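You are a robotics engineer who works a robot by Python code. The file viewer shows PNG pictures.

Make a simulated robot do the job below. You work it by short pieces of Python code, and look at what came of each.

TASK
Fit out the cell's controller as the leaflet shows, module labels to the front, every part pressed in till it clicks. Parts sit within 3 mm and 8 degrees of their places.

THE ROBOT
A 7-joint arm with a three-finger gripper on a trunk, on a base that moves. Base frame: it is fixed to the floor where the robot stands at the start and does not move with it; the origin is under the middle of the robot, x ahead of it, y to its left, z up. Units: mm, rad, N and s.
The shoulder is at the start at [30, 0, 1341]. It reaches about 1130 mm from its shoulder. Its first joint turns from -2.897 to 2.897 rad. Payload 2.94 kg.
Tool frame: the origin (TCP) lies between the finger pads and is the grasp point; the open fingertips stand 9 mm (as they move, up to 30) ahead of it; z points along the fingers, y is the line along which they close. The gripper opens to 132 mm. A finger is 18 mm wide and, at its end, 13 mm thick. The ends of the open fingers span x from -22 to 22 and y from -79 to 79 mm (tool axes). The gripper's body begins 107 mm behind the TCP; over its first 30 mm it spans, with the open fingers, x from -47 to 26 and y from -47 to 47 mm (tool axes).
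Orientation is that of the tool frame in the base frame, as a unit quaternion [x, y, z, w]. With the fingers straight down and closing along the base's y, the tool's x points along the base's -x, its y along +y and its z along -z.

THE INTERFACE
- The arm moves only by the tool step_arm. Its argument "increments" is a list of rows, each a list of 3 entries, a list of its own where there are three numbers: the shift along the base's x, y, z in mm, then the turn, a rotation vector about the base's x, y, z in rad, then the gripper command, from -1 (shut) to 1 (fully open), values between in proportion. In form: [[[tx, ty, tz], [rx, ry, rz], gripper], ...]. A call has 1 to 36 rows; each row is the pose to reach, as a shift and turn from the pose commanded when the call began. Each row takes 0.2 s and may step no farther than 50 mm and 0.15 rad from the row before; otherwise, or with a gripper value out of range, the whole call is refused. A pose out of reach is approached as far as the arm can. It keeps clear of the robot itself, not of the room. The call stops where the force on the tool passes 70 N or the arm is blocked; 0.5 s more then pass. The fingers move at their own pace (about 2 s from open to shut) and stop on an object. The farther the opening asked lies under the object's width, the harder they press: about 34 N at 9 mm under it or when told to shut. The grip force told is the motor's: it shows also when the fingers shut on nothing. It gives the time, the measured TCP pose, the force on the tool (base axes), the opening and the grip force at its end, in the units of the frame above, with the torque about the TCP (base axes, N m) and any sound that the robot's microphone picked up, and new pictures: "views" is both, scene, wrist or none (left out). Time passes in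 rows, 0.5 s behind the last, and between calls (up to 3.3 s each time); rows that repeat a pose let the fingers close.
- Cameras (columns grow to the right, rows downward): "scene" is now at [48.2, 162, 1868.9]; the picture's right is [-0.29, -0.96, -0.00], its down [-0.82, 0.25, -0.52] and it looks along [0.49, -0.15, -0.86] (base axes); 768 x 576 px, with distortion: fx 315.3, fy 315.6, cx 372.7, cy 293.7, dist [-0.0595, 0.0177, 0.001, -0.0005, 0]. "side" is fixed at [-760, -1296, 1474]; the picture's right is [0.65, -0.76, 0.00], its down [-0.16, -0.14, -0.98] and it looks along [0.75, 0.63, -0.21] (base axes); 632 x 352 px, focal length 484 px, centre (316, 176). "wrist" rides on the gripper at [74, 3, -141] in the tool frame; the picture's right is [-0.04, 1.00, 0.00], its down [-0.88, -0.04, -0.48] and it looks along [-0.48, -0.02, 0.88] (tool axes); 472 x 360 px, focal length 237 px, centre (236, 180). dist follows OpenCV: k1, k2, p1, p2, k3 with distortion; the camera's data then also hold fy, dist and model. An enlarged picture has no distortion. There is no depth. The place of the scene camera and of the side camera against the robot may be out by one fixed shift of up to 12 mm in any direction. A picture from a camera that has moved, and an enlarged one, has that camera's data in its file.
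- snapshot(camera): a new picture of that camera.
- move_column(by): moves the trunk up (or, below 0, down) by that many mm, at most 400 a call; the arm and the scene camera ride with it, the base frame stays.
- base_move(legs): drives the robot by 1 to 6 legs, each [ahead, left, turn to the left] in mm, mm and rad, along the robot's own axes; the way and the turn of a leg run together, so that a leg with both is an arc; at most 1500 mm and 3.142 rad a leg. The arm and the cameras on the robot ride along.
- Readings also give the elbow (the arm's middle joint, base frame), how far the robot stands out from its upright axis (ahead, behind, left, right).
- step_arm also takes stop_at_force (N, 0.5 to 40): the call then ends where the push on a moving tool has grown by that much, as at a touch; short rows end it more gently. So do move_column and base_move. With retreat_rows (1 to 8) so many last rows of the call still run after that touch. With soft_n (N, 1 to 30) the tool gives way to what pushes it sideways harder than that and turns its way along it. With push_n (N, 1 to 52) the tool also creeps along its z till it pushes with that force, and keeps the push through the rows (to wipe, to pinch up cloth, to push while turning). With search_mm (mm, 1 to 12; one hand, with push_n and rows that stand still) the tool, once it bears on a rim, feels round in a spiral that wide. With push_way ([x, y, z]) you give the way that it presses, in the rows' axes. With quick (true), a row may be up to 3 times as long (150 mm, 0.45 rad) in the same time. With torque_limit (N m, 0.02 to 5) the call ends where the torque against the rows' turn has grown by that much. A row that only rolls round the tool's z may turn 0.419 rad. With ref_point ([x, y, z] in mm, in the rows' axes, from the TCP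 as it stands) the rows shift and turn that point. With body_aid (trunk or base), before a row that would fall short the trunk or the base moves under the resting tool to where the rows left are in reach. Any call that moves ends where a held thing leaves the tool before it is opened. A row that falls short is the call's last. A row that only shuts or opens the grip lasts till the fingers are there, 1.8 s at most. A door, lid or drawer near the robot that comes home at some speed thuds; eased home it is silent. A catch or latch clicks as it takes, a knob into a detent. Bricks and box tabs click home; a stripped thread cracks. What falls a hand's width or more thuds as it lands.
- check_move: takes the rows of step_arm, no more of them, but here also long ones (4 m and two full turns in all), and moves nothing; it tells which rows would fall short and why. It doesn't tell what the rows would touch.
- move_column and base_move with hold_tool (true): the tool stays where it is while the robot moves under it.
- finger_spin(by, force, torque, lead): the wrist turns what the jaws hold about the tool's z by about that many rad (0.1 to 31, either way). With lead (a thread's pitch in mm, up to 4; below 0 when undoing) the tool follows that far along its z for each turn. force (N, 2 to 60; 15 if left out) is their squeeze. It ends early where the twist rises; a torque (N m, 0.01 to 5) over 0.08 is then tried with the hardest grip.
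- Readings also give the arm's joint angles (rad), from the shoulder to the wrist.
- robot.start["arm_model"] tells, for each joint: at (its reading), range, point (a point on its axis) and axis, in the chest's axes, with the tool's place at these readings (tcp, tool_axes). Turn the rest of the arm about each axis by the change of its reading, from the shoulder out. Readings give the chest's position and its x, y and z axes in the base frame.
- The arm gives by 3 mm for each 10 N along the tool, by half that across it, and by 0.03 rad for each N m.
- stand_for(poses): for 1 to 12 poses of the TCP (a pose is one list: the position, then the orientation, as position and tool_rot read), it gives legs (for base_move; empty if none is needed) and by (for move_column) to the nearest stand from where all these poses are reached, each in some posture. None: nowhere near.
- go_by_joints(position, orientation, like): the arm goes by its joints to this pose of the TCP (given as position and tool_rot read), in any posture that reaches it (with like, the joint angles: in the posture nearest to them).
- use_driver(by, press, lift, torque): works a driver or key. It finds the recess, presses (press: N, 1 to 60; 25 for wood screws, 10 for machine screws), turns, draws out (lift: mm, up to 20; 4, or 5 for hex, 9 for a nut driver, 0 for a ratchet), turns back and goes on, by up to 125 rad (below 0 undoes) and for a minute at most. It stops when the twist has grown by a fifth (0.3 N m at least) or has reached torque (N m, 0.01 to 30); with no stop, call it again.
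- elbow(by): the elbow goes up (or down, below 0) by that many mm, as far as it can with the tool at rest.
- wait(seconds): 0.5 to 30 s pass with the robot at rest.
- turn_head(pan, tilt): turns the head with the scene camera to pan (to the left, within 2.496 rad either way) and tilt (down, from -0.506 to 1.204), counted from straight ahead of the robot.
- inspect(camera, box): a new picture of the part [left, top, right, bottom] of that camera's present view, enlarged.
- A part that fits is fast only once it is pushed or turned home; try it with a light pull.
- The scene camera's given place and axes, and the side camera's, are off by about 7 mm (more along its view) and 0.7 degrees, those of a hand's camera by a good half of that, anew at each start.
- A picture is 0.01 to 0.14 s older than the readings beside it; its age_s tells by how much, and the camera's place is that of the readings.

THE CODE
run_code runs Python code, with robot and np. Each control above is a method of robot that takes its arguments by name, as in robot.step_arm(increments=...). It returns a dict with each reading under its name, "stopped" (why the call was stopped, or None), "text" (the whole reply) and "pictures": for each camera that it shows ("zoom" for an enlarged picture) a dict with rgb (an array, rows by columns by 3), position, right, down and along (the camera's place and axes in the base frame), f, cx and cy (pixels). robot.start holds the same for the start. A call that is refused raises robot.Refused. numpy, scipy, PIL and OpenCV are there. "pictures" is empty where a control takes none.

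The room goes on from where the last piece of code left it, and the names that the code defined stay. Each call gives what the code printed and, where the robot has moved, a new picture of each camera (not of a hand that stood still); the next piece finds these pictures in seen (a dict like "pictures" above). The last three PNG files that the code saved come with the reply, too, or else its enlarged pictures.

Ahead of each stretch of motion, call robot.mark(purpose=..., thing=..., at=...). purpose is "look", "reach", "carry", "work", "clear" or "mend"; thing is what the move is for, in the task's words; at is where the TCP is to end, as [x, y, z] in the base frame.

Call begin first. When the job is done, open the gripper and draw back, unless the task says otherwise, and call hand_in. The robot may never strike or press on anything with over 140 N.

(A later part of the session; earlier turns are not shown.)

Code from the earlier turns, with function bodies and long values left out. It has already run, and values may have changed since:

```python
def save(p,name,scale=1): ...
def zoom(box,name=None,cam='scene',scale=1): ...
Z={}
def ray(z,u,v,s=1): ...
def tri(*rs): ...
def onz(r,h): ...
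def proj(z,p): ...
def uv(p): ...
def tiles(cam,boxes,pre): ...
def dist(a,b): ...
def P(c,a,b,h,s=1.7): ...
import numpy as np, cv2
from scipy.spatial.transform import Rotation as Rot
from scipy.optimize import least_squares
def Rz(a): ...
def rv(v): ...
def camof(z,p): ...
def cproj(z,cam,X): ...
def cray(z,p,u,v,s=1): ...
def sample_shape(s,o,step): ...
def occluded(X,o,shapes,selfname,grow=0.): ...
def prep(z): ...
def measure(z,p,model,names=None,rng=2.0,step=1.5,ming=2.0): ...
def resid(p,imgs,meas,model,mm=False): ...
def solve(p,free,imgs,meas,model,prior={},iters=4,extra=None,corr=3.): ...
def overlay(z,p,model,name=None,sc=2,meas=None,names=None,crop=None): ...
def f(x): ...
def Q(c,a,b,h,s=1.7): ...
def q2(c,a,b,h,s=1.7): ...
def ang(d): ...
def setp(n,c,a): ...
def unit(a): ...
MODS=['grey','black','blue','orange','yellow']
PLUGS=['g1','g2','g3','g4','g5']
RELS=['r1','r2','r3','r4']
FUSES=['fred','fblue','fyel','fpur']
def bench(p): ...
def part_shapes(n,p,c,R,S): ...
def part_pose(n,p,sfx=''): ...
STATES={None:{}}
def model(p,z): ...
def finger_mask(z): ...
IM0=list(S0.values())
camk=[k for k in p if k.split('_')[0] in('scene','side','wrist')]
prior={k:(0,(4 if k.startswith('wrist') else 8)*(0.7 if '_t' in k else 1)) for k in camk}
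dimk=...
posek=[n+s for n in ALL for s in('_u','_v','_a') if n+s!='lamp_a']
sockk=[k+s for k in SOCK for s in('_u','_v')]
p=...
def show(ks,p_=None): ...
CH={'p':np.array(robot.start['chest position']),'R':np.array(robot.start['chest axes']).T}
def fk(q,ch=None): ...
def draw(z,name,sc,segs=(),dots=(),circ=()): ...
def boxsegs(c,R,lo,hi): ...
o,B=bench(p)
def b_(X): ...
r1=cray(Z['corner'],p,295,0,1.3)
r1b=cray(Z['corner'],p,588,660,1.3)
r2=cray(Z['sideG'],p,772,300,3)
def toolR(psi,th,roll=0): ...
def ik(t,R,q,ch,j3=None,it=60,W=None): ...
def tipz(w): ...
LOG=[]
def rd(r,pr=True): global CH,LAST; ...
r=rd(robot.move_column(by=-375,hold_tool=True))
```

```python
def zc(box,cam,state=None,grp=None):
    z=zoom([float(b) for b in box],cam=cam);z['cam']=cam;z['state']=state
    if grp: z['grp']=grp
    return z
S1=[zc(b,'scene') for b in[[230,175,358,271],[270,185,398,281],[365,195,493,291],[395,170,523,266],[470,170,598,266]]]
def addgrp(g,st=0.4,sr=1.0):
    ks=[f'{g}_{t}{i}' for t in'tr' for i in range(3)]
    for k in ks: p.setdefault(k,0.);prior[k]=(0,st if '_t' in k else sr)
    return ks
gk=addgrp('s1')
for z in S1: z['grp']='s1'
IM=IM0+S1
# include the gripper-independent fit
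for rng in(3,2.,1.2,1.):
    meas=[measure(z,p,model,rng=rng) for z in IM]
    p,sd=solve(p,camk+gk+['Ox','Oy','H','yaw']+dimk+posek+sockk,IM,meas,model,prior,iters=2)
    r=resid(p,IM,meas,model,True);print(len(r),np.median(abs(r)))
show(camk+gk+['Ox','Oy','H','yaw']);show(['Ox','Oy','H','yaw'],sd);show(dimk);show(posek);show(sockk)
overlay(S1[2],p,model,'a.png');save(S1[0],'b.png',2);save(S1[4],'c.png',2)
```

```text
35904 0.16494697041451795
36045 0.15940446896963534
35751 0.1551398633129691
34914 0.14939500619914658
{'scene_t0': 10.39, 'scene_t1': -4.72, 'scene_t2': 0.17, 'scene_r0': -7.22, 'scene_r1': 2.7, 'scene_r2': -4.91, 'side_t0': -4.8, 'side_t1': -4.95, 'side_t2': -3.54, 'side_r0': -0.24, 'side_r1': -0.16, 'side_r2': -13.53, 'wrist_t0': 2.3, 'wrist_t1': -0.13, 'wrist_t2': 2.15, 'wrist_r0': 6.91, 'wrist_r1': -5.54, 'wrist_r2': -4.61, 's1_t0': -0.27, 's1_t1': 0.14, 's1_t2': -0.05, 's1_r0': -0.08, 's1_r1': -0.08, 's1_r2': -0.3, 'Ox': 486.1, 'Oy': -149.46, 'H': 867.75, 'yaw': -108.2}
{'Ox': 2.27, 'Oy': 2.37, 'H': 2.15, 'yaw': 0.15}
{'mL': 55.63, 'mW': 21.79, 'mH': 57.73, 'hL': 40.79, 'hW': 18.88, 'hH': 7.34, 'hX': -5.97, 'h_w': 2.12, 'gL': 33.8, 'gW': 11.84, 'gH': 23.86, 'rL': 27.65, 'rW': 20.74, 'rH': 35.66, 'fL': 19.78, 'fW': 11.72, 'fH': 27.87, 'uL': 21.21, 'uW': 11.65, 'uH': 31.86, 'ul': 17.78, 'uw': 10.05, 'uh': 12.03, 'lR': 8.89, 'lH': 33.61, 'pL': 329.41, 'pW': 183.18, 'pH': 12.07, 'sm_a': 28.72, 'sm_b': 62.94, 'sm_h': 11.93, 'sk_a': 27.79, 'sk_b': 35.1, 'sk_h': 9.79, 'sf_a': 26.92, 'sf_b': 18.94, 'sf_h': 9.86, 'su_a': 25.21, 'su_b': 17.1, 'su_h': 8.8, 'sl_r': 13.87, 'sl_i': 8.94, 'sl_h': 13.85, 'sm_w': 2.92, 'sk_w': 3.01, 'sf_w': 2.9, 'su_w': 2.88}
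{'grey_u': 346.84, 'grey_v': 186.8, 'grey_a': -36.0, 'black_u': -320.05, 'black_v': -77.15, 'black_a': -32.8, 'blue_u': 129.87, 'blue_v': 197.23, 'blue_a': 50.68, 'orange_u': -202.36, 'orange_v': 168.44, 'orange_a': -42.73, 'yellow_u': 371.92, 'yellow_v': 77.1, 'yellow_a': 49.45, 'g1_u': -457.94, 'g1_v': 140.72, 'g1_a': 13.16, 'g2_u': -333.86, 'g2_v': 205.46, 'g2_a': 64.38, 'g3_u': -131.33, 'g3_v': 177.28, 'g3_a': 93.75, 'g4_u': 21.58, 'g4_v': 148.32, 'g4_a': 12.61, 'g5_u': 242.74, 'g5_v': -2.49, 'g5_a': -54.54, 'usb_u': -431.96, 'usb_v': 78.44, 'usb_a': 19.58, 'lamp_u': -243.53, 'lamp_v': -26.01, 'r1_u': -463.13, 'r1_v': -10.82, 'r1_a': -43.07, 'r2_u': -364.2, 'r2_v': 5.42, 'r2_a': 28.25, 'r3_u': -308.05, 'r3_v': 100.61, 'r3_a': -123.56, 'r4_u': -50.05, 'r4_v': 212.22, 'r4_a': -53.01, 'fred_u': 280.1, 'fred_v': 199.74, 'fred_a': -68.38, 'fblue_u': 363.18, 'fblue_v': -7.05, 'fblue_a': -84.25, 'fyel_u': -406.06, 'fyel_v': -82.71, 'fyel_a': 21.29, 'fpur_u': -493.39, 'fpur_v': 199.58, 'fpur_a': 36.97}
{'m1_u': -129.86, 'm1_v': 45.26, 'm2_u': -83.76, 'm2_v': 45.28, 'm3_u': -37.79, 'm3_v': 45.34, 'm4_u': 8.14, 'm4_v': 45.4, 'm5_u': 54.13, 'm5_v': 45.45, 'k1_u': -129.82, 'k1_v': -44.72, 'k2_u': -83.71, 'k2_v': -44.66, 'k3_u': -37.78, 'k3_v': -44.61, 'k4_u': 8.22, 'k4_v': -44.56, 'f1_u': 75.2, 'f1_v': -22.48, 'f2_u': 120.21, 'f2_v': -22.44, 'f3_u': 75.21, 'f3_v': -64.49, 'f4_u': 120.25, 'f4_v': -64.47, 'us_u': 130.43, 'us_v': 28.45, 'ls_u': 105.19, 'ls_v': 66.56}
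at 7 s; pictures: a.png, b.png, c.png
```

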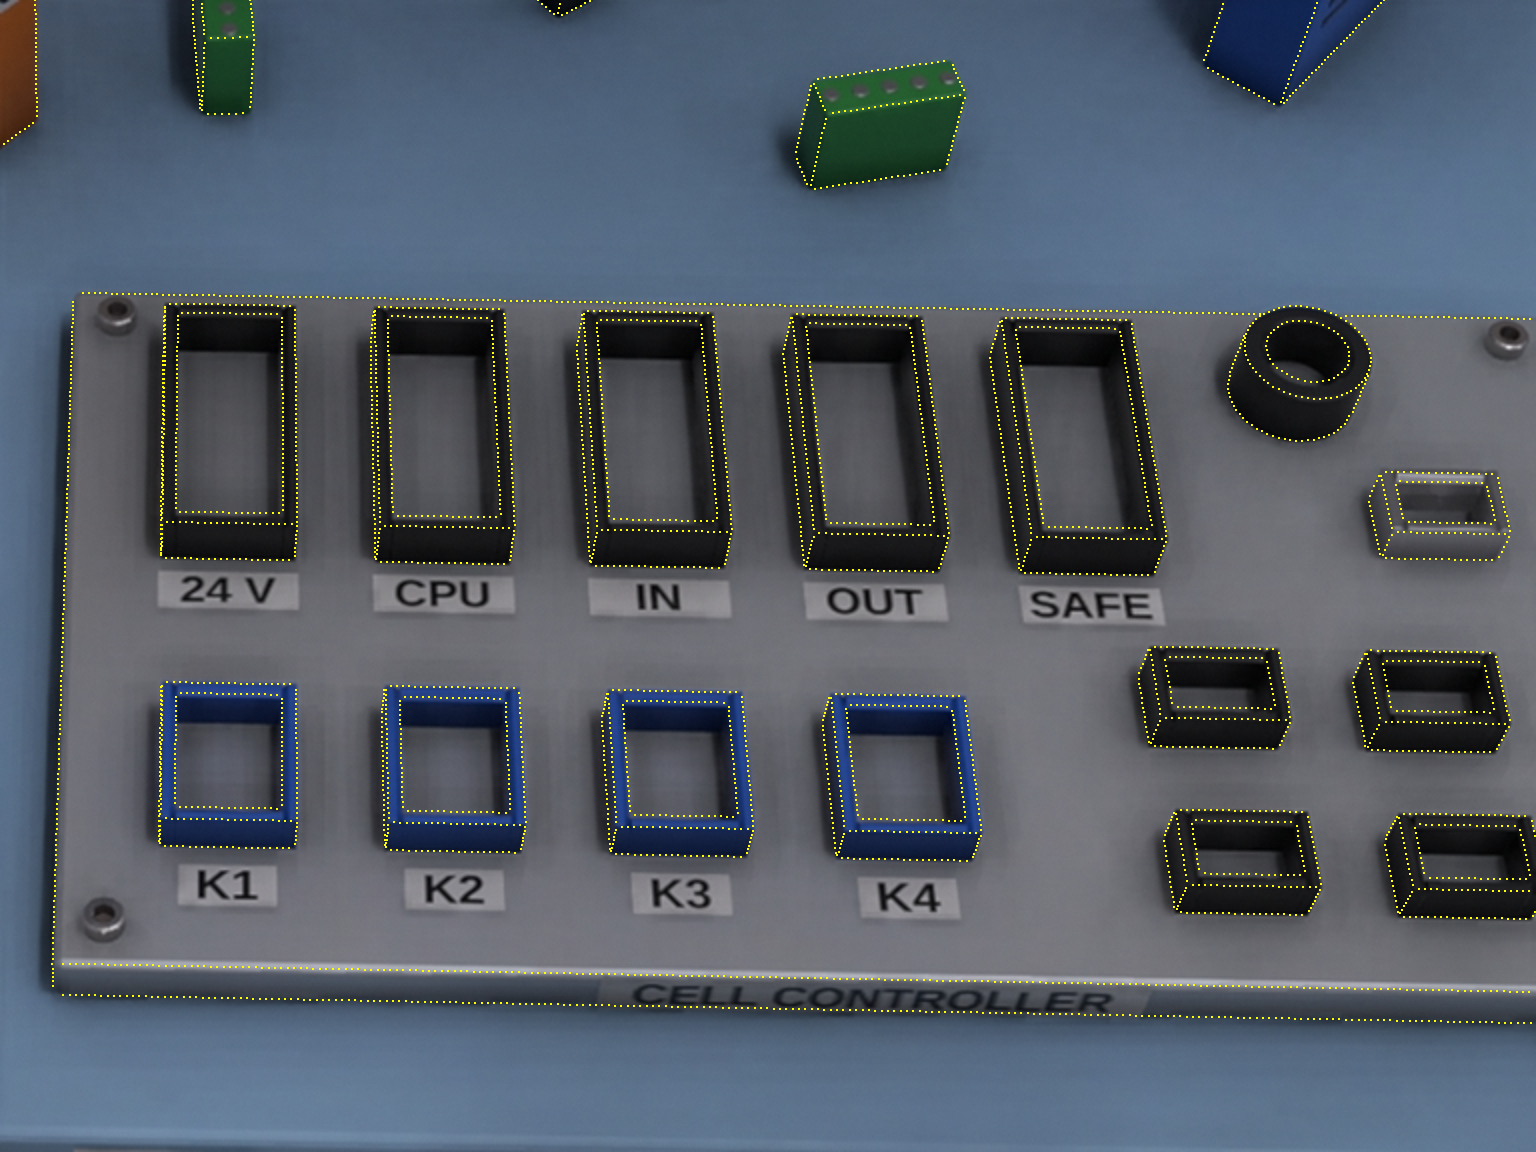

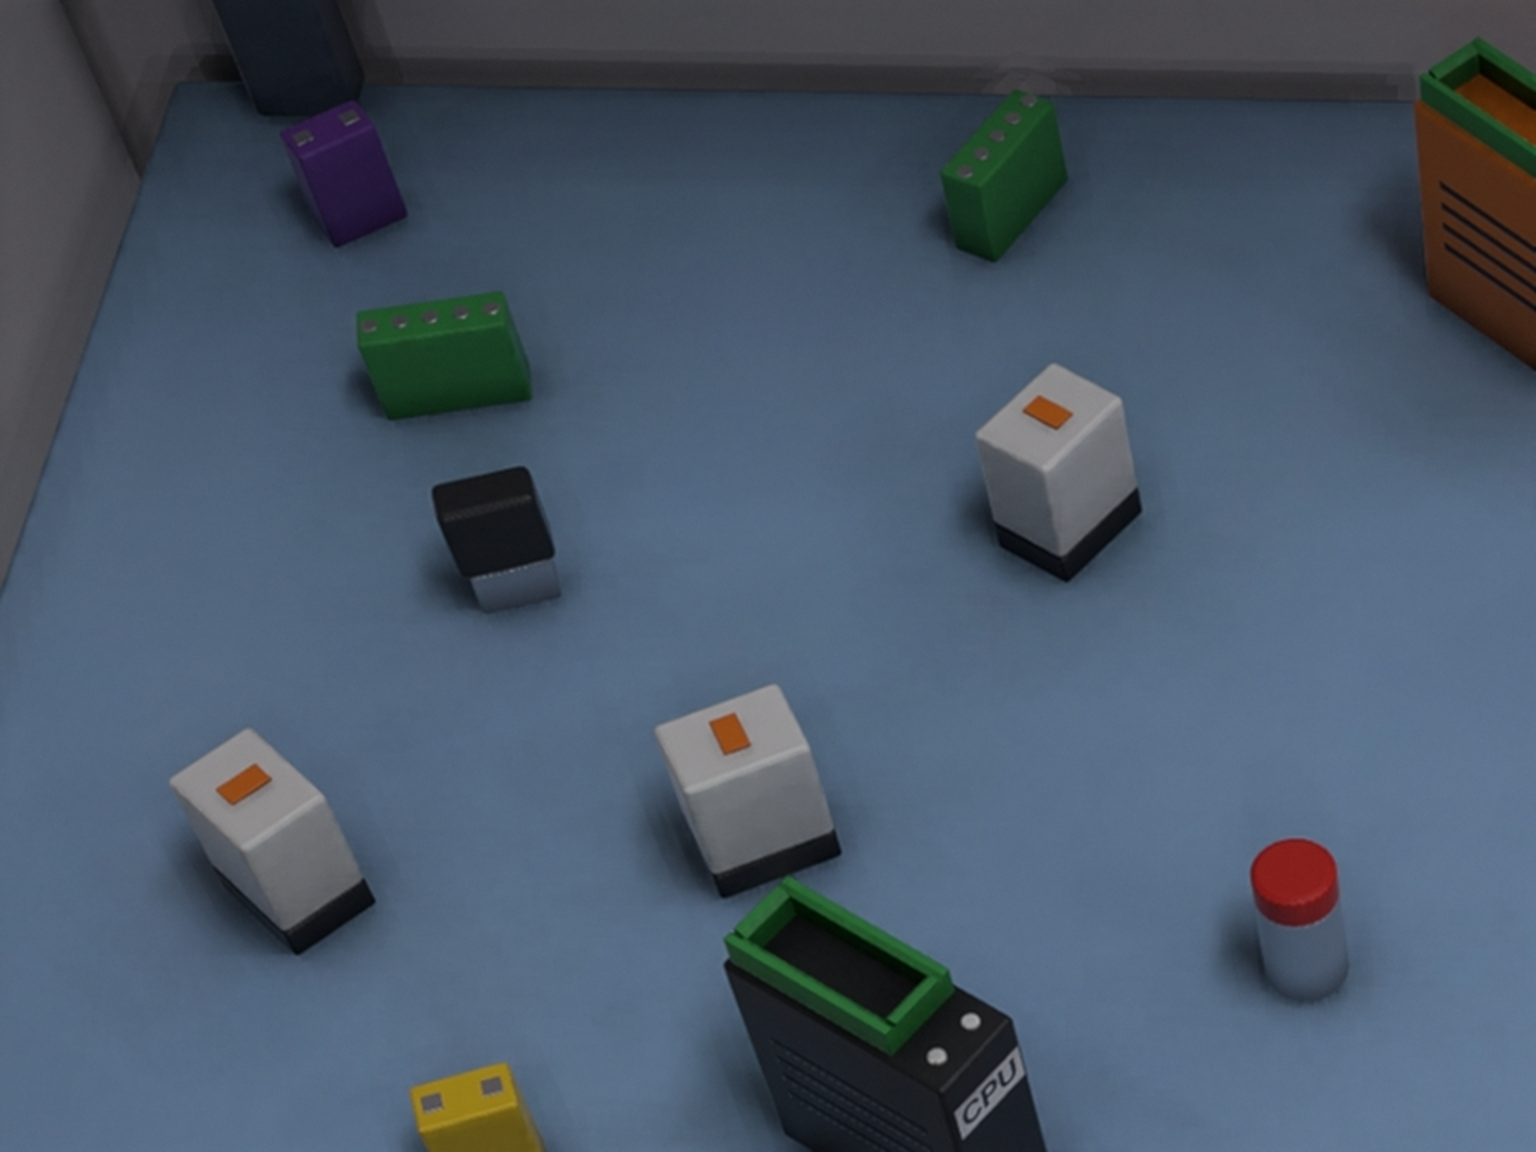

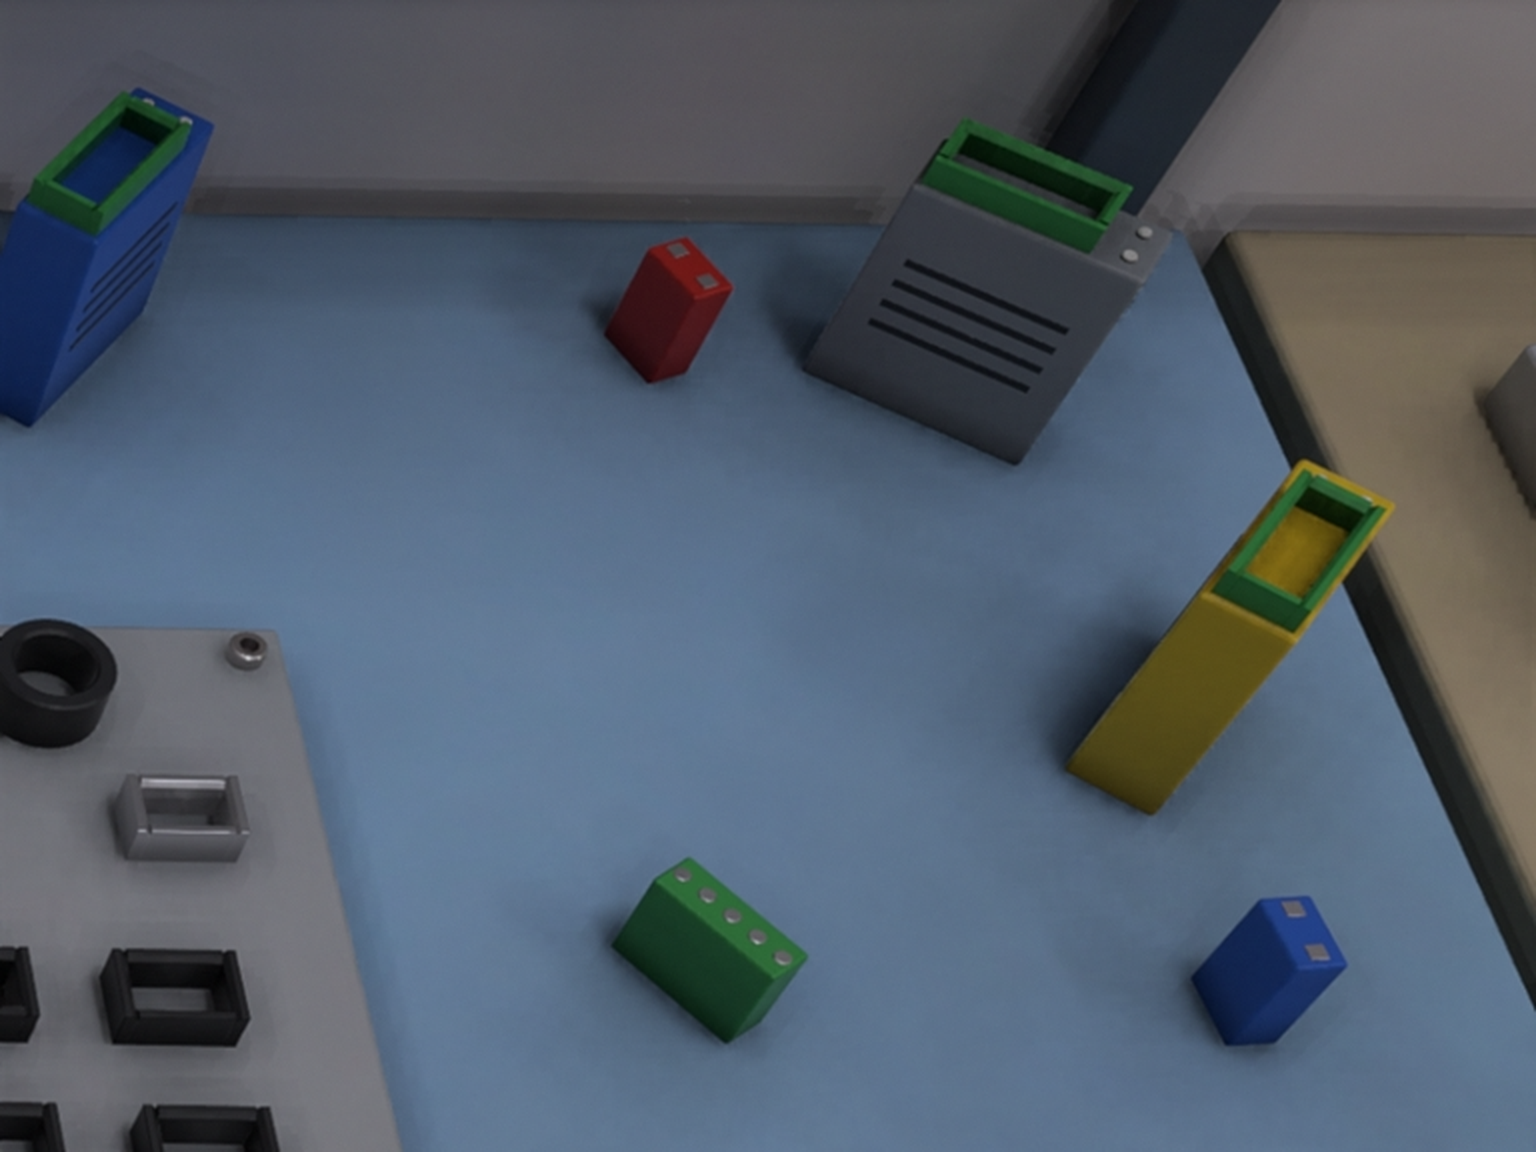

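```python
lib2=r'''
from scipy.interpolate import PchipInterpolator
def gridbox(lo,hi,st):
    ax=[np.linspace(a,b,max(2,int(np.ceil((b-a)/st))+1)) for a,b in zip(lo,hi)]
    G=np.stack(np.meshgrid(*ax,indexing='ij'),-1).reshape(-1,3)
    return G[(np.isclose(G,lo)|np.isclose(G,hi)).any(1)]
def hand_boxes(w):
    tz=tipz(w);h=w/2
    return {'tip':[([-9,-h-13,tz-26],[9,-h,tz]),([4,h,tz-26],[22,h+13,tz]),([-22,h,tz-26],[-4,h+13,tz])],
     'fing':[([-10,-h-19,tz-92],[10,-h,tz-22]),([-23,h,tz-92],[23,h+19,tz-22])],
     'body':[([-27,-48,-170],[27,48,-105]),([-52,-22,-170],[-26,22,-112])],
     'cam':[([62,-14,-178],[104,20,-132]),([26,-10,-175],[64,14,-155])]}
_hc={}
def hand_pts(w):
    k=round(w)
    if k not in _hc: _hc[k]={n:np.concatenate([gridbox(np.array(a,float),np.array(b,float),{'tip':3,'fing':5}.get(n,9)) for a,b in bs]) for n,bs in hand_boxes(k).items()}
    return _hc[k]
def obstacles(skip=(),state='now'):
    ob={};I=np.eye(3)
    def add(n,lo,hi): lo=np.array(lo,float);hi=np.array(hi,float);ob[n]=((lo+hi)/2,I,(hi-lo)/2)
    add('shelf',[-553,106,329],[433,260,345]);add('leaflet',[-60,114,345],[400,260,700]);add('wall',[-900,253,-900],[1500,400,1500]);add('lwall',[-800,-1500,-900],[-570,400,1500])
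    add('postL',[-529,233,0],[-501,260,330]);add('postR',[381,233,0],[409,260,330]);add('table',[-553,-130,-100],[1400,260,0]);add('sample',[512,100,0],[800,175,150]);add('sample2',[475,80,0],[800,195,65]);add('nbparts',[540,-120,0],[1000,80,50])
    o,B=bench(p)
    for k,s in model(p,{'state':state}).items():
        if s['kind'] in('box','cyl') and s['obj'] not in skip: ob[k]=((s['c']-o)@B,B.T@s['R'],s['h'])
    return ob
def sdist(X,ob,rad=0):
    best=(1e9,None);c0=X.mean(0);r0=np.linalg.norm(X-c0,axis=1).max()+np.max(rad)
    for k,(c,R,h) in ob.items():
        q=np.abs((c0-c)@R)-h
        if np.linalg.norm(np.maximum(q,0))-r0>min(best[0],80): continue
        q=np.abs((X-c)@R)-h;d=(np.linalg.norm(np.maximum(q,0),axis=1)+np.minimum(q.max(1),0)-rad).min()
        if d<best[0]:best=(d,k)
    return best
def clear(t,R,w,q,ob,held=None):
    """t,R in bench frame; q joints"""
    o,B=bench(p);out={}
    for n,P_ in hand_pts(w).items(): out[n]=sdist(t+P_@R.T,ob)
    zs=np.linspace(-240,-175,5);W=t+R@[0,0,-268.]
    out['wrist']=sdist(np.vstack([t+np.outer(zs,R[:,2]),W]),ob,np.r_[np.full(5,34.),43])
    if q is not None:
        pts=(fk(q)[2]-o)@B;s=np.linspace(0.12,1,12)[:,None]
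        out['arm']=sdist(np.vstack([W+(pts[4]-W)*s,pts[3]]),ob,np.r_[np.full(12,40.),58])
    if held is not None: out['held']=sdist(t+held@R.T,ob)
    return out
def fmt(c): return ' '.join(f'{k}:{v[0]:.0f}({v[1]})' for k,v in c.items() if v[0]<60)
def tobase(t,R):
    o,B=bench(p);return o+B@t,B@R
def meas_pose(r=None):
    r=r or LAST;return np.array(r['position'],float),Rot.from_quat(r['tool_rot']).as_matrix()
def cur_b(r=None):
    o,B=bench(p);t,R=meas_pose(r);return (t-o)@B,B.T@R
def angs(R,ref=-90.):
    """psi, theta, roll with R=toolR(psi,th,roll)"""
    x=R[:,0];psi=np.degrees(np.arctan2(x[1],x[0]));th=np.degrees(np.arcsin(-x[2]))
    psi=(psi-ref+180)%360-180+ref
    M=toolR(psi,th).T@R;return psi,th,np.degrees(np.arctan2(M[2,1],M[1,1]))
def wp(t,R,w): return np.r_[t,angs(R),w]
def path(wps,vmax=42.,wmax=0.13,gmax=12.,ease=(True,True),nmin=2):
    """wps rows: u,v,z,psi,th,roll,w ; smooth path with eased ends"""
    W=np.array(wps,float);d=np.diff(W,axis=0)
    L=np.maximum.reduce([np.linalg.norm(d[:,:3],axis=1)/vmax,np.radians(np.linalg.norm(d[:,3:6],axis=1))/wmax,np.full(len(d),1e-3)])
    s=np.r_[0,np.cumsum(L)];f=PchipInterpolator(s,W,axis=0)
    ss=np.linspace(0,s[-1],600);F=f(ss);dF=np.diff(F,axis=0)
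    Rr=Rot.from_matrix(np.array([toolR(*a[3:6]) for a in F]));dr=(Rr[1:]*Rr[:-1].inv()).magnitude()
    c=np.maximum.reduce([np.linalg.norm(dF[:,:3],axis=1)/vmax,dr/wmax,np.abs(dF[:,6])/gmax,np.full(599,1e-6)]);cs=np.r_[0,np.cumsum(c)]
    T=cs[-1];ra=min(2.5,T**.5*1.2)
    tt=np.linspace(0,1,400);n=max(nmin,int(np.ceil(T+ra*0.5*(ease[0]+ease[1]))))
    v=np.ones(400)
    if ease[0]: v=np.minimum(v,tt*n/ra+.02)
    if ease[1]: v=np.minimum(v,(1-tt)*n/ra+.02)
    cv=np.cumsum(v);cv=(cv-cv[0])/(cv[-1]-cv[0])
    return f(np.interp(np.interp(np.arange(1,n+1)/n,tt,cv)*T,cs,ss))
def simulate(rows,ob,held=None,q=None,start=None,j3=None,verbose=False):
    q=np.array(LAST['joint angles']) if q is None else q
    worst={};qs=[];prev=start
    for i,a in enumerate(rows):
        for b in([(prev+a)/2,a] if prev is not None else [a]):
            t,R=b[:3],toolR(*b[3:6]);q,e=ik(*tobase(t,R),q,CH,j3);c=clear(t,R,b[6],q,ob,held)
            for k,v in c.items():
                if k not in worst or v[0]<worst[k][0]: worst[k]=(v[0],f'{v[1]}@{i}')
        prev=a;qs.append(q)
        if verbose: print(i,a,q,fmt(c))
    qs=np.array(qs)
    return worst,qs
def incs(rows,frm=None):
    t0,R0=frm or meas_pose();out=[]
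    for a in rows:
        t,R=tobase(a[:3],toolR(*a[3:6]))
        out.append([[float(x) for x in t-t0],[float(x) for x in Rot.from_matrix(R@R0.T).as_rotvec()],float(np.clip(a[6]/66-1,-1,1))])
    return out
def grasp_pose(n,psi_rel,th,h0,s0=0.,roll=0.,pose=None):
    """tool pose (bench frame) that grips part n; tip centre at height h0, s0 along the camera side"""
    c,a=pose or(np.array([p[n+'_u'],p[n+'_v'],p[n+'_z']]),p[n+'_a'])
    R=toolR(a+psi_rel,th,roll);d=np.r_[unit(a+psi_rel),0]
    return c+s0*d+[0,0,h0]-R[:,2]*tipz(width(n,psi_rel)),R
def dims(n): return (56,22,58) if n in MODS else (34,12,24) if n in PLUGS else (28,21,36) if n in RELS else (20,12,28) if n in FUSES else (21,12,32) if n=='usb' else (18,18,34)
def width(n,psi_rel): return dims(n)[1] if abs(np.cos(np.radians(psi_rel)))>.7 else dims(n)[0]
'''
open('plan.py','w').write(lib2);exec(lib2)
STATES['now']={}
DEST={'blue':'m3','grey':'m1','black':'m2','orange':'m4','yellow':'m5','g5':'yellow','g4':'orange','g3':'blue','g2':'black','g1':'grey','usb':'us','lamp':'ls','r1':'k1','r2':'k2','r3':'k3','r4':'k4','fred':'f1','fblue':'f2','fyel':'f3','fpur':'f4'}
def dest(n):
    d=DEST[n]
    if n in PLUGS: return np.array([p[DEST[d]+'_u'],p[DEST[d]+'_v']+6,70.])
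    return np.array([p[d+'_u'],p[d+'_v'],12.])
# psi_rel, theta, tip height, s0, final part yaw
G={'blue':(-90,37,29,-9,-90),'grey':(-90,30,29,-7,-90),'black':(0,8,38,0,-90),'orange':(0,32,42,-6,-90),'yellow':(-90,10,32,-3,-90),
'g5':(0,8,12,0,-90),'g4':(-90,18,12,-1,90),'g3':(180,22,16,-2,90),'g2':(180,27,17,-2,90),'g1':(-90,17,12,-1,90),'usb':(-90,8,15,0,0),'lamp':(-90,0,17,0,0),
'r1':(0,0,16,0,-90),'r2':(-90,0,16,0,90),'r3':(0,14,18,-2,-90),'r4':(0,32,22,-5,-90),'fred':(0,26,18,-2,0),'fblue':(0,0,13,0,0),'fyel':(180,0,13,0,0),'fpur':(-90,29,16,-3,0)}
ORDER=['blue','grey','black','orange','yellow','g5','g4','g3','g2','g1','usb','lamp','r1','r2','r3','r4','fblue','fred','fyel','fpur']
def survey(names,G=G):
    STATES['sim']={}
    for n in ORDER:
        pr,th,h0,s0,af=G[n][:5];w=width(n,pr);ro=G[n][5] if len(G[n])>5 else 0
        c=dest(n);p.update({n+'S_u':c[0],n+'S_v':c[1],n+'S_z':c[2],n+'S_a':af,n+'S_p':0,n+'S_q':0})
        if n in names:
            ob=obstacles([n],'sim')
            for lab,(t,R),ww in[('pick',grasp_pose(n,pr,th,h0,s0,ro),w+14),('put ',grasp_pose(n,pr,th,h0,s0,0,pose=(c,af)),w+6)]:
                tb,Rb=tobase(t,R);j1=-np.arctan2(tb[1],tb[0]-30);psi=angs(R)[0]
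                q,e=ik(tb,Rb,[j1,0.2,0.3,1.6,0,0.9,-np.radians(psi+90)+0.3-j1],CH,0.3)
                print(n,lab,round(psi),q,'X' if e>.01 else '',fmt(clear(t,R,ww,q,ob)))
        STATES['sim'][n]='S'
survey(ORDER)
```

```text
blue pick -39 [ 0.75  0.39  0.3   1.45  0.78  0.98 -1.76]  tip:9(wall) fing:12(wall) body:51(wall) wrist:21(shelf) arm:21(shelf)
blue put  -180 [-0.06  0.25  0.3   1.65 -0.62  1.28  2.23]  tip:4(m3) fing:23(m3) wrist:36(shelf) arm:51(shelf)
grey pick -126 [ 0.76  0.34  0.3   1.49 -0.19  0.51  0.32]  tip:10(fred) fing:10(fred) wrist:11(shelf) arm:25(shelf)
grey put  -180 [-0.16  0.28  0.3   1.54 -0.48  1.31  2.24]  tip:6(m1) fing:27(m1) wrist:25(shelf) arm:47(shelf)
black pick -33 [-0.32  0.01  0.3   1.85  0.07  0.85 -0.4 ]  tip:33(table) fing:47(lamp)
black put  -90 [ 0.15  0.03  0.3   1.79 -0.03  0.89  0.19]  tip:8(blue) fing:2(blue) wrist:59(shelf)
orange pick -43 [ 0.15  0.21  0.3   1.67  0.62  0.6  -1.11]  tip:29(table) fing:42(g3) cam:46(black_h) wrist:11(shelf) arm:29(shelf)
orange put  -90 [ 0.34 -0.17  0.3   2.14  0.04  0.32 -0.06]  tip:8(blue) fing:2(blue)
yellow pick -41 [ 0.98  0.42  0.3   1.24  0.19  1.17 -1.6 ]  tip:26(fblue) fing:29(fblue) wrist:18(shelf) arm:45(shelf)
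yellow put  -180 [ 0.33  0.11  0.3   1.7  -0.2   1.04  1.66]  tip:12(orange) fing:11(orange) wrist:18(shelf) arm:50(shelf)
g5 pick -55 [ 0.86  0.13  0.3   1.76  0.16  0.9  -1.26]  tip:7(table) fing:28(table)
g5 put  -90 [ 0.43  0.01  0.3   1.74  0.02  0.96 -0.12]  tip:1(yellow_h) fing:23(yellow_h) body:55(shelf) wrist:54(shelf)
g4 pick -77 [ 0.4   0.19  0.3   1.7   0.15  0.66 -0.4 ]  tip:5(table) fing:24(orange_h) body:42(g5) cam:46(g5) wrist:15(shelf) arm:35(shelf)
g4 put  0 [ 0.5   0.12  0.3   1.62  0.33  1.19 -1.89]  tip:1(orange_h) fing:13(g5) body:50(shelf) wrist:15(shelf) arm:51(shelf)
g3 pick -86 [ 0.1   0.24  0.3   1.64 -0.1   0.59  0.23]  tip:6(table) fing:26(table) cam:47(grey_h) wrist:11(shelf) arm:27(shelf)
g3 put  -90 [ 0.23 -0.13  0.3   1.94 -0.05  0.65  0.12]  tip:-0(blue_h) fing:14(g4)
g2 pick -116 [-0.28  0.51  0.3   1.21 -0.51  0.94  1.32]  tip:5(table) fing:21(wall) body:51(wall) wrist:10(shelf) arm:17(shelf)
g2 put  -90 [ 0.11 -0.15  0.3   1.99 -0.18  0.54  0.34]  tip:-0(black_h) fing:14(g3)
g1 pick -77 [-0.36  0.51  0.3   1.17 -0.16  0.9   0.54]  tip:5(table) fing:26(table) wrist:16(shelf) arm:35(shelf)
g1 put  0 [ 0.24  0.1   0.3   1.64  0.33  1.11 -1.64]  tip:2(grey_h) fing:13(g2) body:49(shelf) wrist:16(shelf) arm:52(shelf)
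usb pick -70 [-0.36  0.44  0.3   1.26 -0.05  1.01  0.36]  tip:10(table) fing:32(table) wrist:27(shelf) arm:51(shelf)
usb put  -90 [ 0.59  0.04  0.3   1.83  0.05  0.83 -0.3 ]  tip:4(ls) fing:26(ls)
lamp pick -90 [-0.17  0.11  0.3   1.76  0.    0.97  0.49]  tip:15(table) fing:37(table)
lamp put  -90 [ 0.51  0.19  0.3   1.62  0.    1.03 -0.19]  tip:2(ls) fing:9(yellow) wrist:-3(shelf) arm:28(shelf)
r1 pick -43 [-0.46  0.41  0.3   1.29  0.    1.14 -0.04]  tip:14(table) fing:36(table) body:54(lwall)
r1 put  -90 [ 0.03 -0.03  0.3   1.91  0.    0.95  0.29]  tip:5(k1) fing:27(k1)
r2 pick -62 [-0.32  0.3   0.3   1.48  0.    1.07  0.15]  tip:15(table) fing:37(table) wrist:59(shelf)
r2 put  0 [ 0.13 -0.05  0.3   1.94  0.    0.95 -1.38]  tip:6(k2) fing:13(r1)
r3 pick -124 [-0.27  0.35  0.3   1.41 -0.27  1.    1.31]  tip:11(table) fing:32(table) wrist:25(shelf) arm:48(shelf)
r3 put  -90 [ 0.22 -0.2   0.3   2.14 -0.04  0.66  0.13]  tip:3(k3) fing:3(r2)
r4 pick -53 [ 0.39  0.27  0.3   1.63  0.66  0.61 -1.2 ]  tip:9(table) fing:17(wall) body:46(wall) cam:11(g5) wrist:15(shelf) arm:16(shelf)
r4 put  -90 [ 0.35 -0.34  0.3   2.37  0.07  0.26 -0.09]  tip:-0(k4) fing:3(r3)
fblue pick -84 [ 0.97  0.28  0.3   1.52  0.    1.04 -0.75]  tip:11(table) fing:33(table)
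fblue put  0 [ 0.57  0.02  0.3   1.87  0.    0.95 -1.83]  tip:2(f2) fing:17(usb)
fred pick -68 [ 0.84  0.42  0.3   1.35  0.48  0.83 -1.19]  tip:6(table) fing:26(table) body:56(wall) wrist:10(shelf) arm:18(shelf)
fred put  0 [ 0.73  0.1   0.3   1.82  0.45  1.15 -2.22]  tip:0(f1) fing:7(fblue)
fyel pick -159 [-0.48  0.22  0.3   1.61  0.    1.01  1.99]  tip:11(table) fing:33(table) cam:60(lwall)
fyel put  -180 [ 0.5  -0.09  0.3   2.    0.    0.93  1.39]  tip:2(f3) fing:10(fred)
fpur pick -53 [-0.3   0.54  0.3   1.17  0.02  0.63 -0.04]  tip:4(table) fing:23(table) body:51(postL) wrist:14(shelf) arm:19(shelf)
fpur put  -90 [ 0.73 -0.31  0.3   2.33  0.52  0.4  -0.85]  tip:-0(f4) fing:7(fyel)
at 7 s; pictures: none, as the robot has not moved
```

```python
def here(w=None):
    t,R=cur_b();a=wp(t,R,LAST['gripper_width'] if w is None else w)
    return a
def plan(wps,skip=(),held=None,w0=None,verbose=False,**kw):
    a0=here(w0);W=[a0]+[np.array(x,float) for x in wps]
    for i in range(1,len(W)): W[i][3]=(W[i][3]+90+180)%360-180-90
    rows=path(W,**kw);worst,qs=simulate(rows,obstacles(skip),held,start=a0,verbose=verbose)
    print(len(rows),'rows',fmt(worst),'| q end',qs[-1],'max dq',np.abs(np.diff(np.vstack([LAST['joint angles'],qs]),axis=0)).max().round(2),'minJ6',qs[:,5].min().round(2))
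    return rows,worst
def run(rows,frm=None,pr=False,**kw):
    r=rd(robot.step_arm(increments=incs(rows,frm),**kw),False);t,R=cur_b();a=rows[-1]
    print('stopped:',r['stopped'],'| t',r['time_s'],'| err',t-a[:3],'rot',np.degrees(Rot.from_matrix(R@toolR(*a[3:6]).T).as_rotvec()),'| F',bench(p)[1].T@r['wrist_force'],'M',bench(p)[1].T@r['moment'],'| w',r['gripper_width'],r['grasp_force'],'| q',r['joint angles'])
    ex={k:v for k,v in r.items() if k not in robot.start and k!='pictures'}
    if ex: print('   ',ex)
    if pr: print(r['text'])
    return r
t,R=grasp_pose('blue',*G['blue'][:4]);print(t,tobase(t,R)[0])
rows,worst=plan([[235,55,150,-52,26,0,76]])
robot.mark(purpose='reach',thing='blue IN module',at=[float(x) for x in tobase(t,R)[0]])
assert min(v[0] for v in worst.values())>20
r=run(rows,pr=True)
```

```text
[136.83 191.53  52.89] [ 625.32 -339.26  920.64]
11 rows body:57(shelf@10) | q end [ 0.92  0.09  0.32  1.57  0.49  1.08 -1.49] max dq 0.06 minJ6 1.08
stopped: None | t 10.2 | err [ 0.04  0.58 -0.95] rot [ 0.22 -0.08 -0.11] | F [0.38 0.44 0.1 ] M [-0.    0.01  0.  ] | w 76.0 0.5 | q [0.927, 0.061, 0.328, 1.581, 0.497, 1.079, -1.491]
    {"joints allow a turn about the tool's z of": [4.363, -1.396]}
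time_s: 10.2
position: [465.5, -390.1, 1016.8]
tool_rot: [-0.167, 0.96, 0.037, 0.223]
wrist_force: [0.3, -0.5, 0.1]
moment: [0.01, 0.0, 0.0]
gripper_width: 76.0
grasp_force: 0.5
joint angles: [0.927, 0.061, 0.328, 1.581, 0.497, 1.079, -1.491]
elbow: [112.9, -111.0, 1382.6]
joints allow a turn about the tool's z of: [4.363, -1.396]
trunk travel left (down, up): [-29.0, 511.0]
robot x, y, heading: [1.2, -0.9, 0.005]
stands out: [501.0, 270.0, 271.0, 491.0]
chest position: [3.1, -2.1, 967.5]
chest axes: [[1.0, 0.0, -0.0027], [0.0, 1.0, 0.0018], [0.0027, -0.0018, 1.0]]
head pan, tilt: [-0.298, 1.025]
at 10 s; pictures: scene, wrist, side
```

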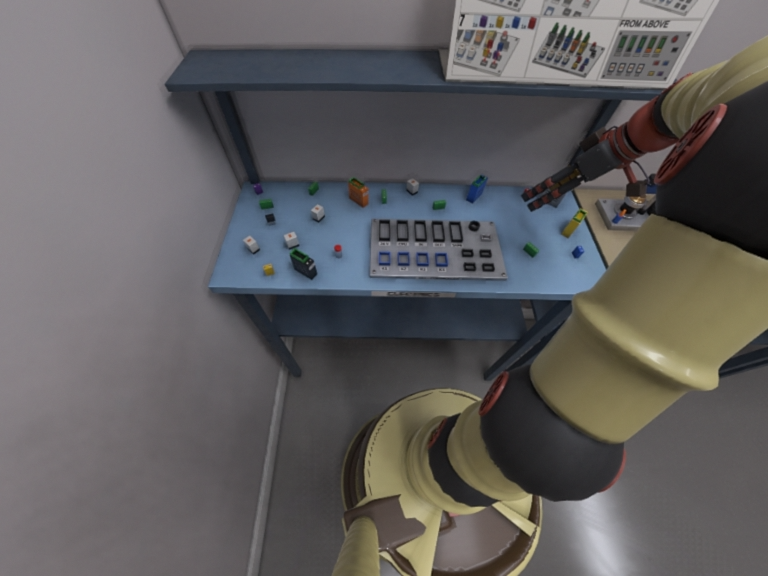

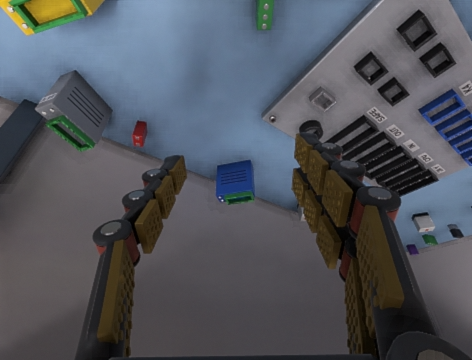

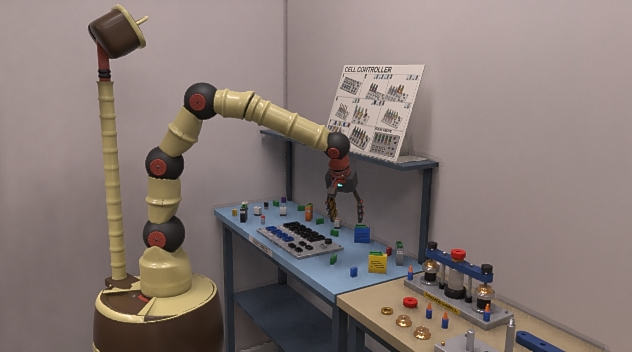

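```python
def hand_occ(r=None,grow=1.5):
    r=r or LAST;t,R=meas_pose(r);w=r['gripper_width'];out=[]
    hb=hand_boxes(w)
    for n,bs in hb.items():
        for a,b in bs:
            a=np.array(a,float);b=np.array(b,float)
            out.append(dict(c=t+R@((a+b)/2),R=R,h=(b-a)/2,bev=0,kind='box',grow=grow,nm=n))
    return out
def arm_occ(r=None):
    r=r or LAST;_,_,pts,_=fk(np.array(r['joint angles']));t,R=meas_pose(r);out=[]
    ch=[t-R[:,2]*100,t-R[:,2]*268,pts[4],pts[3],pts[2],pts[1]]
    for a,b,rad in zip(ch[:-1],ch[1:],[46,50,62,68,68]):
        d=b-a;L=np.linalg.norm(d);d/=L;x=np.cross(d,[0.3,0.5,0.1]);x/=np.linalg.norm(x)
        out.append(dict(c=(a+b)/2,R=np.stack([x,np.cross(d,x),d],1),h=np.array([rad,rad,L/2+(rad*.8 if rad>46 else 0)]),bev=0,kind='cyl'))
    return out
NS=[0]
def shots(boxes,cam,grp=None):
    NS[0]+=1;key=f'st{NS[0]}';STATES[key]=dict(STATES['now']);out=[]
    for b in boxes:
        z=zc(b,cam,key,grp);z['tool']=meas_pose();z['w']=LAST['gripper_width']
        z['occ']=[s for s in hand_occ() if s['nm'] in('tip','fing')] if cam=='wrist' else hand_occ(grow=4)+arm_occ()
        out.append(z)
    return out
def fit(imgs,free,rngs=(3,2,1.2,1.),names=None,pri=None,commit=True,iters=2,pp=None,**kw):
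    global p
    q=dict(pp or p);pr={k:(q[k],5.) for k in free};pr.update(prior);pr.update(pri or {})
    for rng in rngs:
        ms=[measure(z,q,model,names=names,rng=rng) for z in imgs]
        q,sd=solve(q,free,imgs,ms,model,pr,iters=iters,**kw)
    r=resid(q,imgs,ms,model,True);print('fit n',len(r),'med',np.median(abs(r)).round(3))
    if commit: p.update(q)
    return q,sd
gA=addgrp('wA')
WA=shots([[20,55,160,160],[200,140,280,210],[255,40,415,160],[320,0,472,116],[0,0,130,100],[215,0,315,76],[385,200,472,266]],'wrist','wA')
overlay(WA[2],p,model,'a.png',2)
q,sd=fit(WA,gA,rngs=(9,7,5,3,2,1.2),pri={k:(0,20) for k in gA});show(gA)
overlay(WA[2],p,model,'b.png',2);overlay(WA[0],p,model,'c.png',2)
```

```text
fit n 2666 med 0.405
{'wA_t0': -2.01, 'wA_t1': 2.37, 'wA_t2': -0.72, 'wA_r0': -3.62, 'wA_r1': -12.7, 'wA_r2': -1.88}
at 10 s; pictures: a.png, b.png, c.png
```

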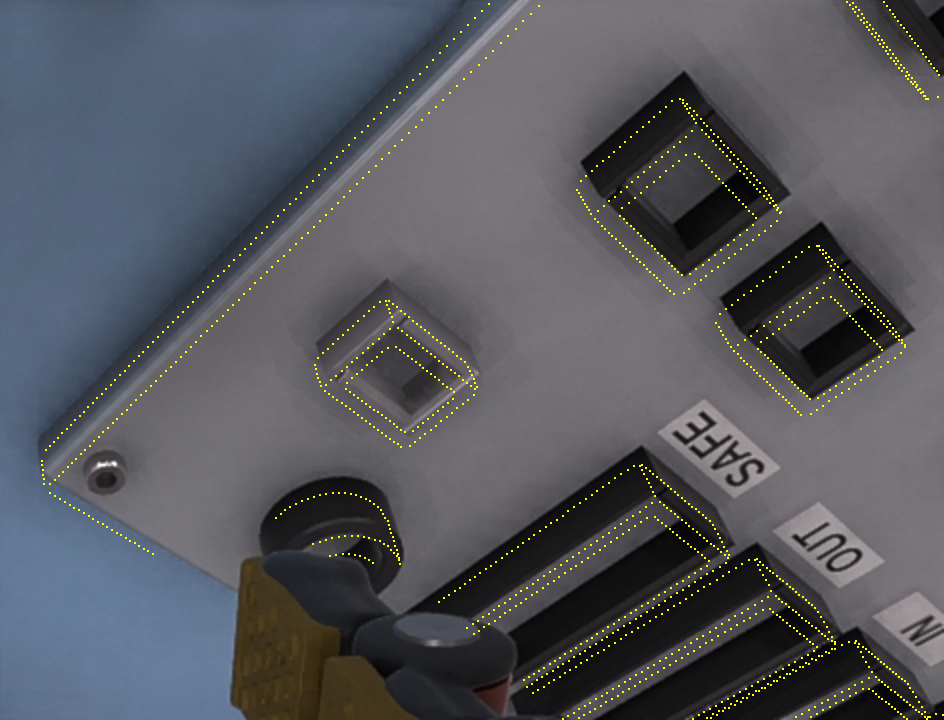

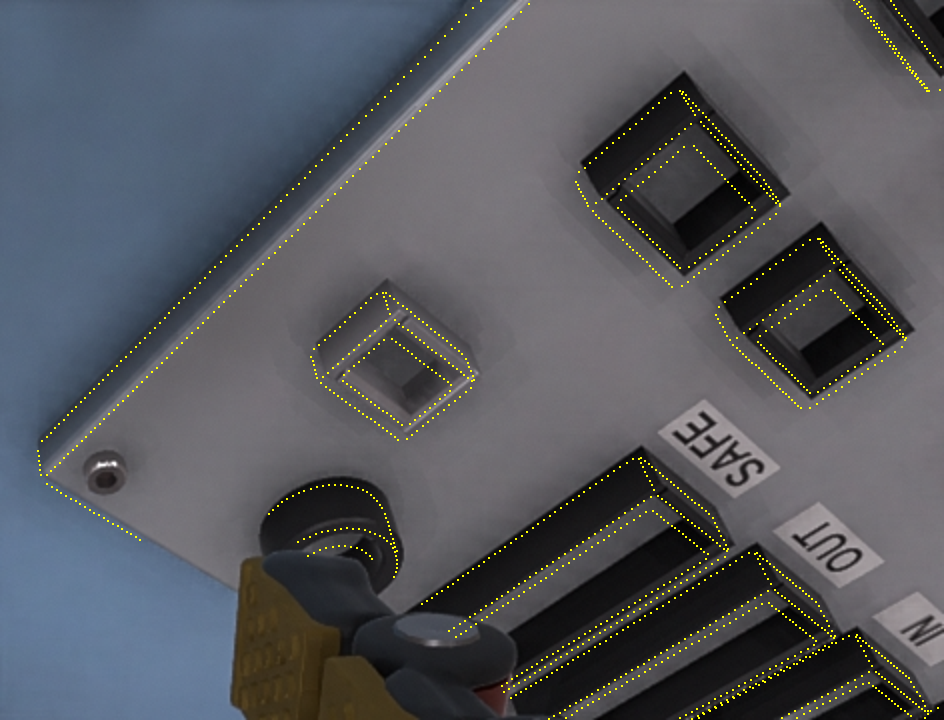

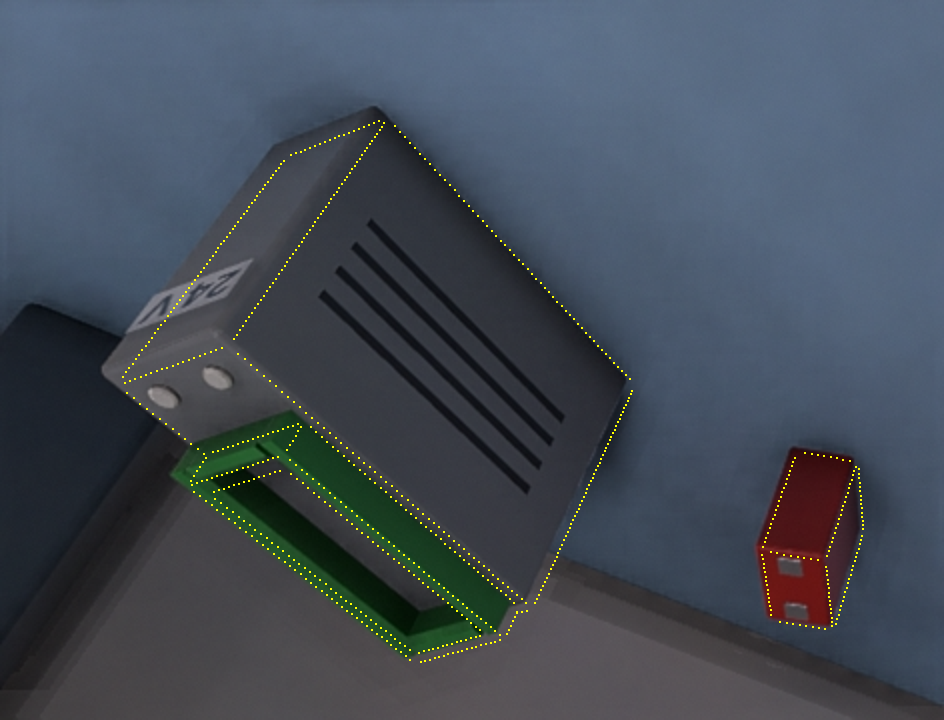

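```python
import itertools
def seed(pairs,free,pri):
    C=[]
    for z,a,b in pairs:
        sh=model(p,z);cam=camof(z,p);best=None
        for k,s in sh.items():
            if s['kind']!='box' or not s.get('use',True):continue
            for sg in itertools.product((-1,1),repeat=3):
                X=s['c']+s['R']@(np.array(sg)*(s['h']-0.3));d=np.linalg.norm(cproj(z,cam,X)-np.array(a)/2)
                if best is None or d<best[0]:best=(d,k,np.array(sg))
        C.append((z,best[1],best[2],np.array(b)/2));print(best)
    def f(x):
        q={**p,**dict(zip(free,x))};r=[]
        for z,k,sg,b in C:
            s=model(q,z)[k];r+=list(cproj(z,camof(z,q),s['c']+s['R']@(sg*(s['h']-.3)))-b)
        return np.r_[r,[(q[k]-pri[k][0])/pri[k][1] for k in free]]
    res=least_squares(f,[p[k] for k in free],loss='soft_l1');p.update(zip(free,res.x));print(res.fun)
pw={k:(0,20) for k in gA}
seed([(WA[2],(682,90),(685,71)),(WA[2],(780,205),(790,194)),(WA[2],(820,238),(821,222)),(WA[2],(906,338),(915,329)),(WA[2],(640,458),(642,446)),(WA[2],(42,476),(49,480)),
      (WA[0],(385,121),(376,104)),(WA[0],(122,381),(100,371)),(WA[0],(415,663),(411,657)),(WA[0],(835,630),(831,628)),(WA[0],(795,452),(791,447))],gA,pw)
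q,sd=fit(WA,gA,rngs=(2,1.5,1.2,1),pri=pw);show(gA)
overlay(WA[2],p,model,'b.png',2);overlay(WA[1],p,model,'c.png',2)
g0=addgrp('w0')
for z in IM0:
    if z['cam']=='wrist':z['grp']='w0'
IM=IM0+S1+WA
# joint fit: keep the edge matches, pull the group offsets to zero
meas=[measure(z,p,model,rng=1.) for z in IM]
GRP=gk+gA+g0
free=camk+GRP+['Ox','Oy','H','yaw']+dimk+posek+sockk
p,sd=solve(p,free,IM,meas,model,prior,iters=4)
q,sd=fit(IM,free,rngs=(1.2,1.))
show(camk+GRP+['Ox','Oy','H','yaw']);show(['Ox','Oy','H','yaw'],sd);show(dimk)
```

```text
(np.float64(1.9981536597683927), 'f2', array([ 1, -1, -1]))
(np.float64(2.447240949804456), 'f2', array([-1, -1,  1]))
(np.float64(2.046416207073995), 'f1', array([ 1, -1, -1]))
(np.float64(2.7057135986643064), 'f1', array([-1, -1,  1]))
(np.float64(1.1159945582905664), 'm5', array([ 1, -1, -1]))
(np.float64(2.896173751888021), 'plate', array([1, 1, 1]))
(np.float64(1.9115865643659185), 'grey', array([ 1, -1, -1]))
(np.float64(3.0709781260870366), 'grey', array([1, 1, 1]))
(np.float64(0.7203444431843954), 'grey_h', array([-1,  1,  1]))
(np.float64(0.928756805858079), 'fred', array([-1, -1,  1]))
(np.float64(1.5287940802475843), 'fred', array([ 1,  1, -1]))
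[ 1.02  0.83 -0.01 -0.59  0.44  0.33 -1.33 -0.28  0.46 -0.02 -1.46 -3.4   0.69  0.27  0.35  0.14 -2.95  0.21 -1.02 -0.04  0.78 -0.04  0.24 -0.07
  0.05  0.31  0.16  0.27]
fit n 3460 med 0.152
{'wA_t0': 3.41, 'wA_t1': 1.26, 'wA_t2': 0.77, 'wA_r0': 0.81, 'wA_r1': -0.59, 'wA_r2': 1.11}
fit n 38239 med 0.147
{'scene_t0': 13.19, 'scene_t1': -4.45, 'scene_t2': 4.94, 'scene_r0': -7.63, 'scene_r1': 3.38, 'scene_r2': -3.91, 'side_t0': -3.33, 'side_t1': -0.09, 'side_t2': -3.74, 'side_r0': -0.13, 'side_r1': 0.77, 'side_r2': -13.32, 'wrist_t0': -1.02, 'wrist_t1': -1.54, 'wrist_t2': 6.21, 'wrist_r0': 6.42, 'wrist_r1': -5.25, 'wrist_r2': -3.77, 's1_t0': -0.44, 's1_t1': 0.16, 's1_t2': 0.04, 's1_r0': -0.06, 's1_r1': -0.12, 's1_r2': -0.31, 'wA_t0': 0.27, 'wA_t1': 0.11, 'wA_t2': 0.05, 'wA_r0': -0.06, 'wA_r1': -0.33, 'wA_r2': 0.33, 'w0_t0': -0.25, 'w0_t1': -0.04, 'w0_t2': -0.05, 'w0_r0': -0.38, 'w0_r1': 0.71, 'w0_r2': -0.32, 'Ox': 486.62, 'Oy': -153.24, 'H': 863.6, 'yaw': -108.26}
{'Ox': 1.04, 'Oy': 1.86, 'H': 1.6, 'yaw': 0.1}
{'mL': 55.69, 'mW': 21.77, 'mH': 57.71, 'hL': 40.8, 'hW': 18.86, 'hH': 7.35, 'hX': -5.96, 'h_w': 2.02, 'gL': 33.79, 'gW': 11.84, 'gH': 23.85, 'rL': 27.67, 'rW': 20.72, 'rH': 35.68, 'fL': 19.76, 'fW': 11.75, 'fH': 27.85, 'uL': 21.23, 'uW': 11.79, 'uH': 31.84, 'ul': 17.75, 'uw': 9.82, 'uh': 12.02, 'lR': 8.89, 'lH': 33.58, 'pL': 329.38, 'pW': 183.04, 'pH': 12.01, 'sm_a': 28.72, 'sm_b': 62.84, 'sm_h': 12.0, 'sk_a': 27.79, 'sk_b': 35.0, 'sk_h': 9.85, 'sf_a': 26.94, 'sf_b': 18.75, 'sf_h': 9.95, 'su_a': 25.13, 'su_b': 17.08, 'su_h': 8.82, 'sl_r': 13.86, 'sl_i': 8.89, 'sl_h': 13.9, 'sm_w': 2.87, 'sk_w': 2.98, 'sf_w': 2.92, 'su_w': 2.87}
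at 10 s; pictures: b.png, c.png
```

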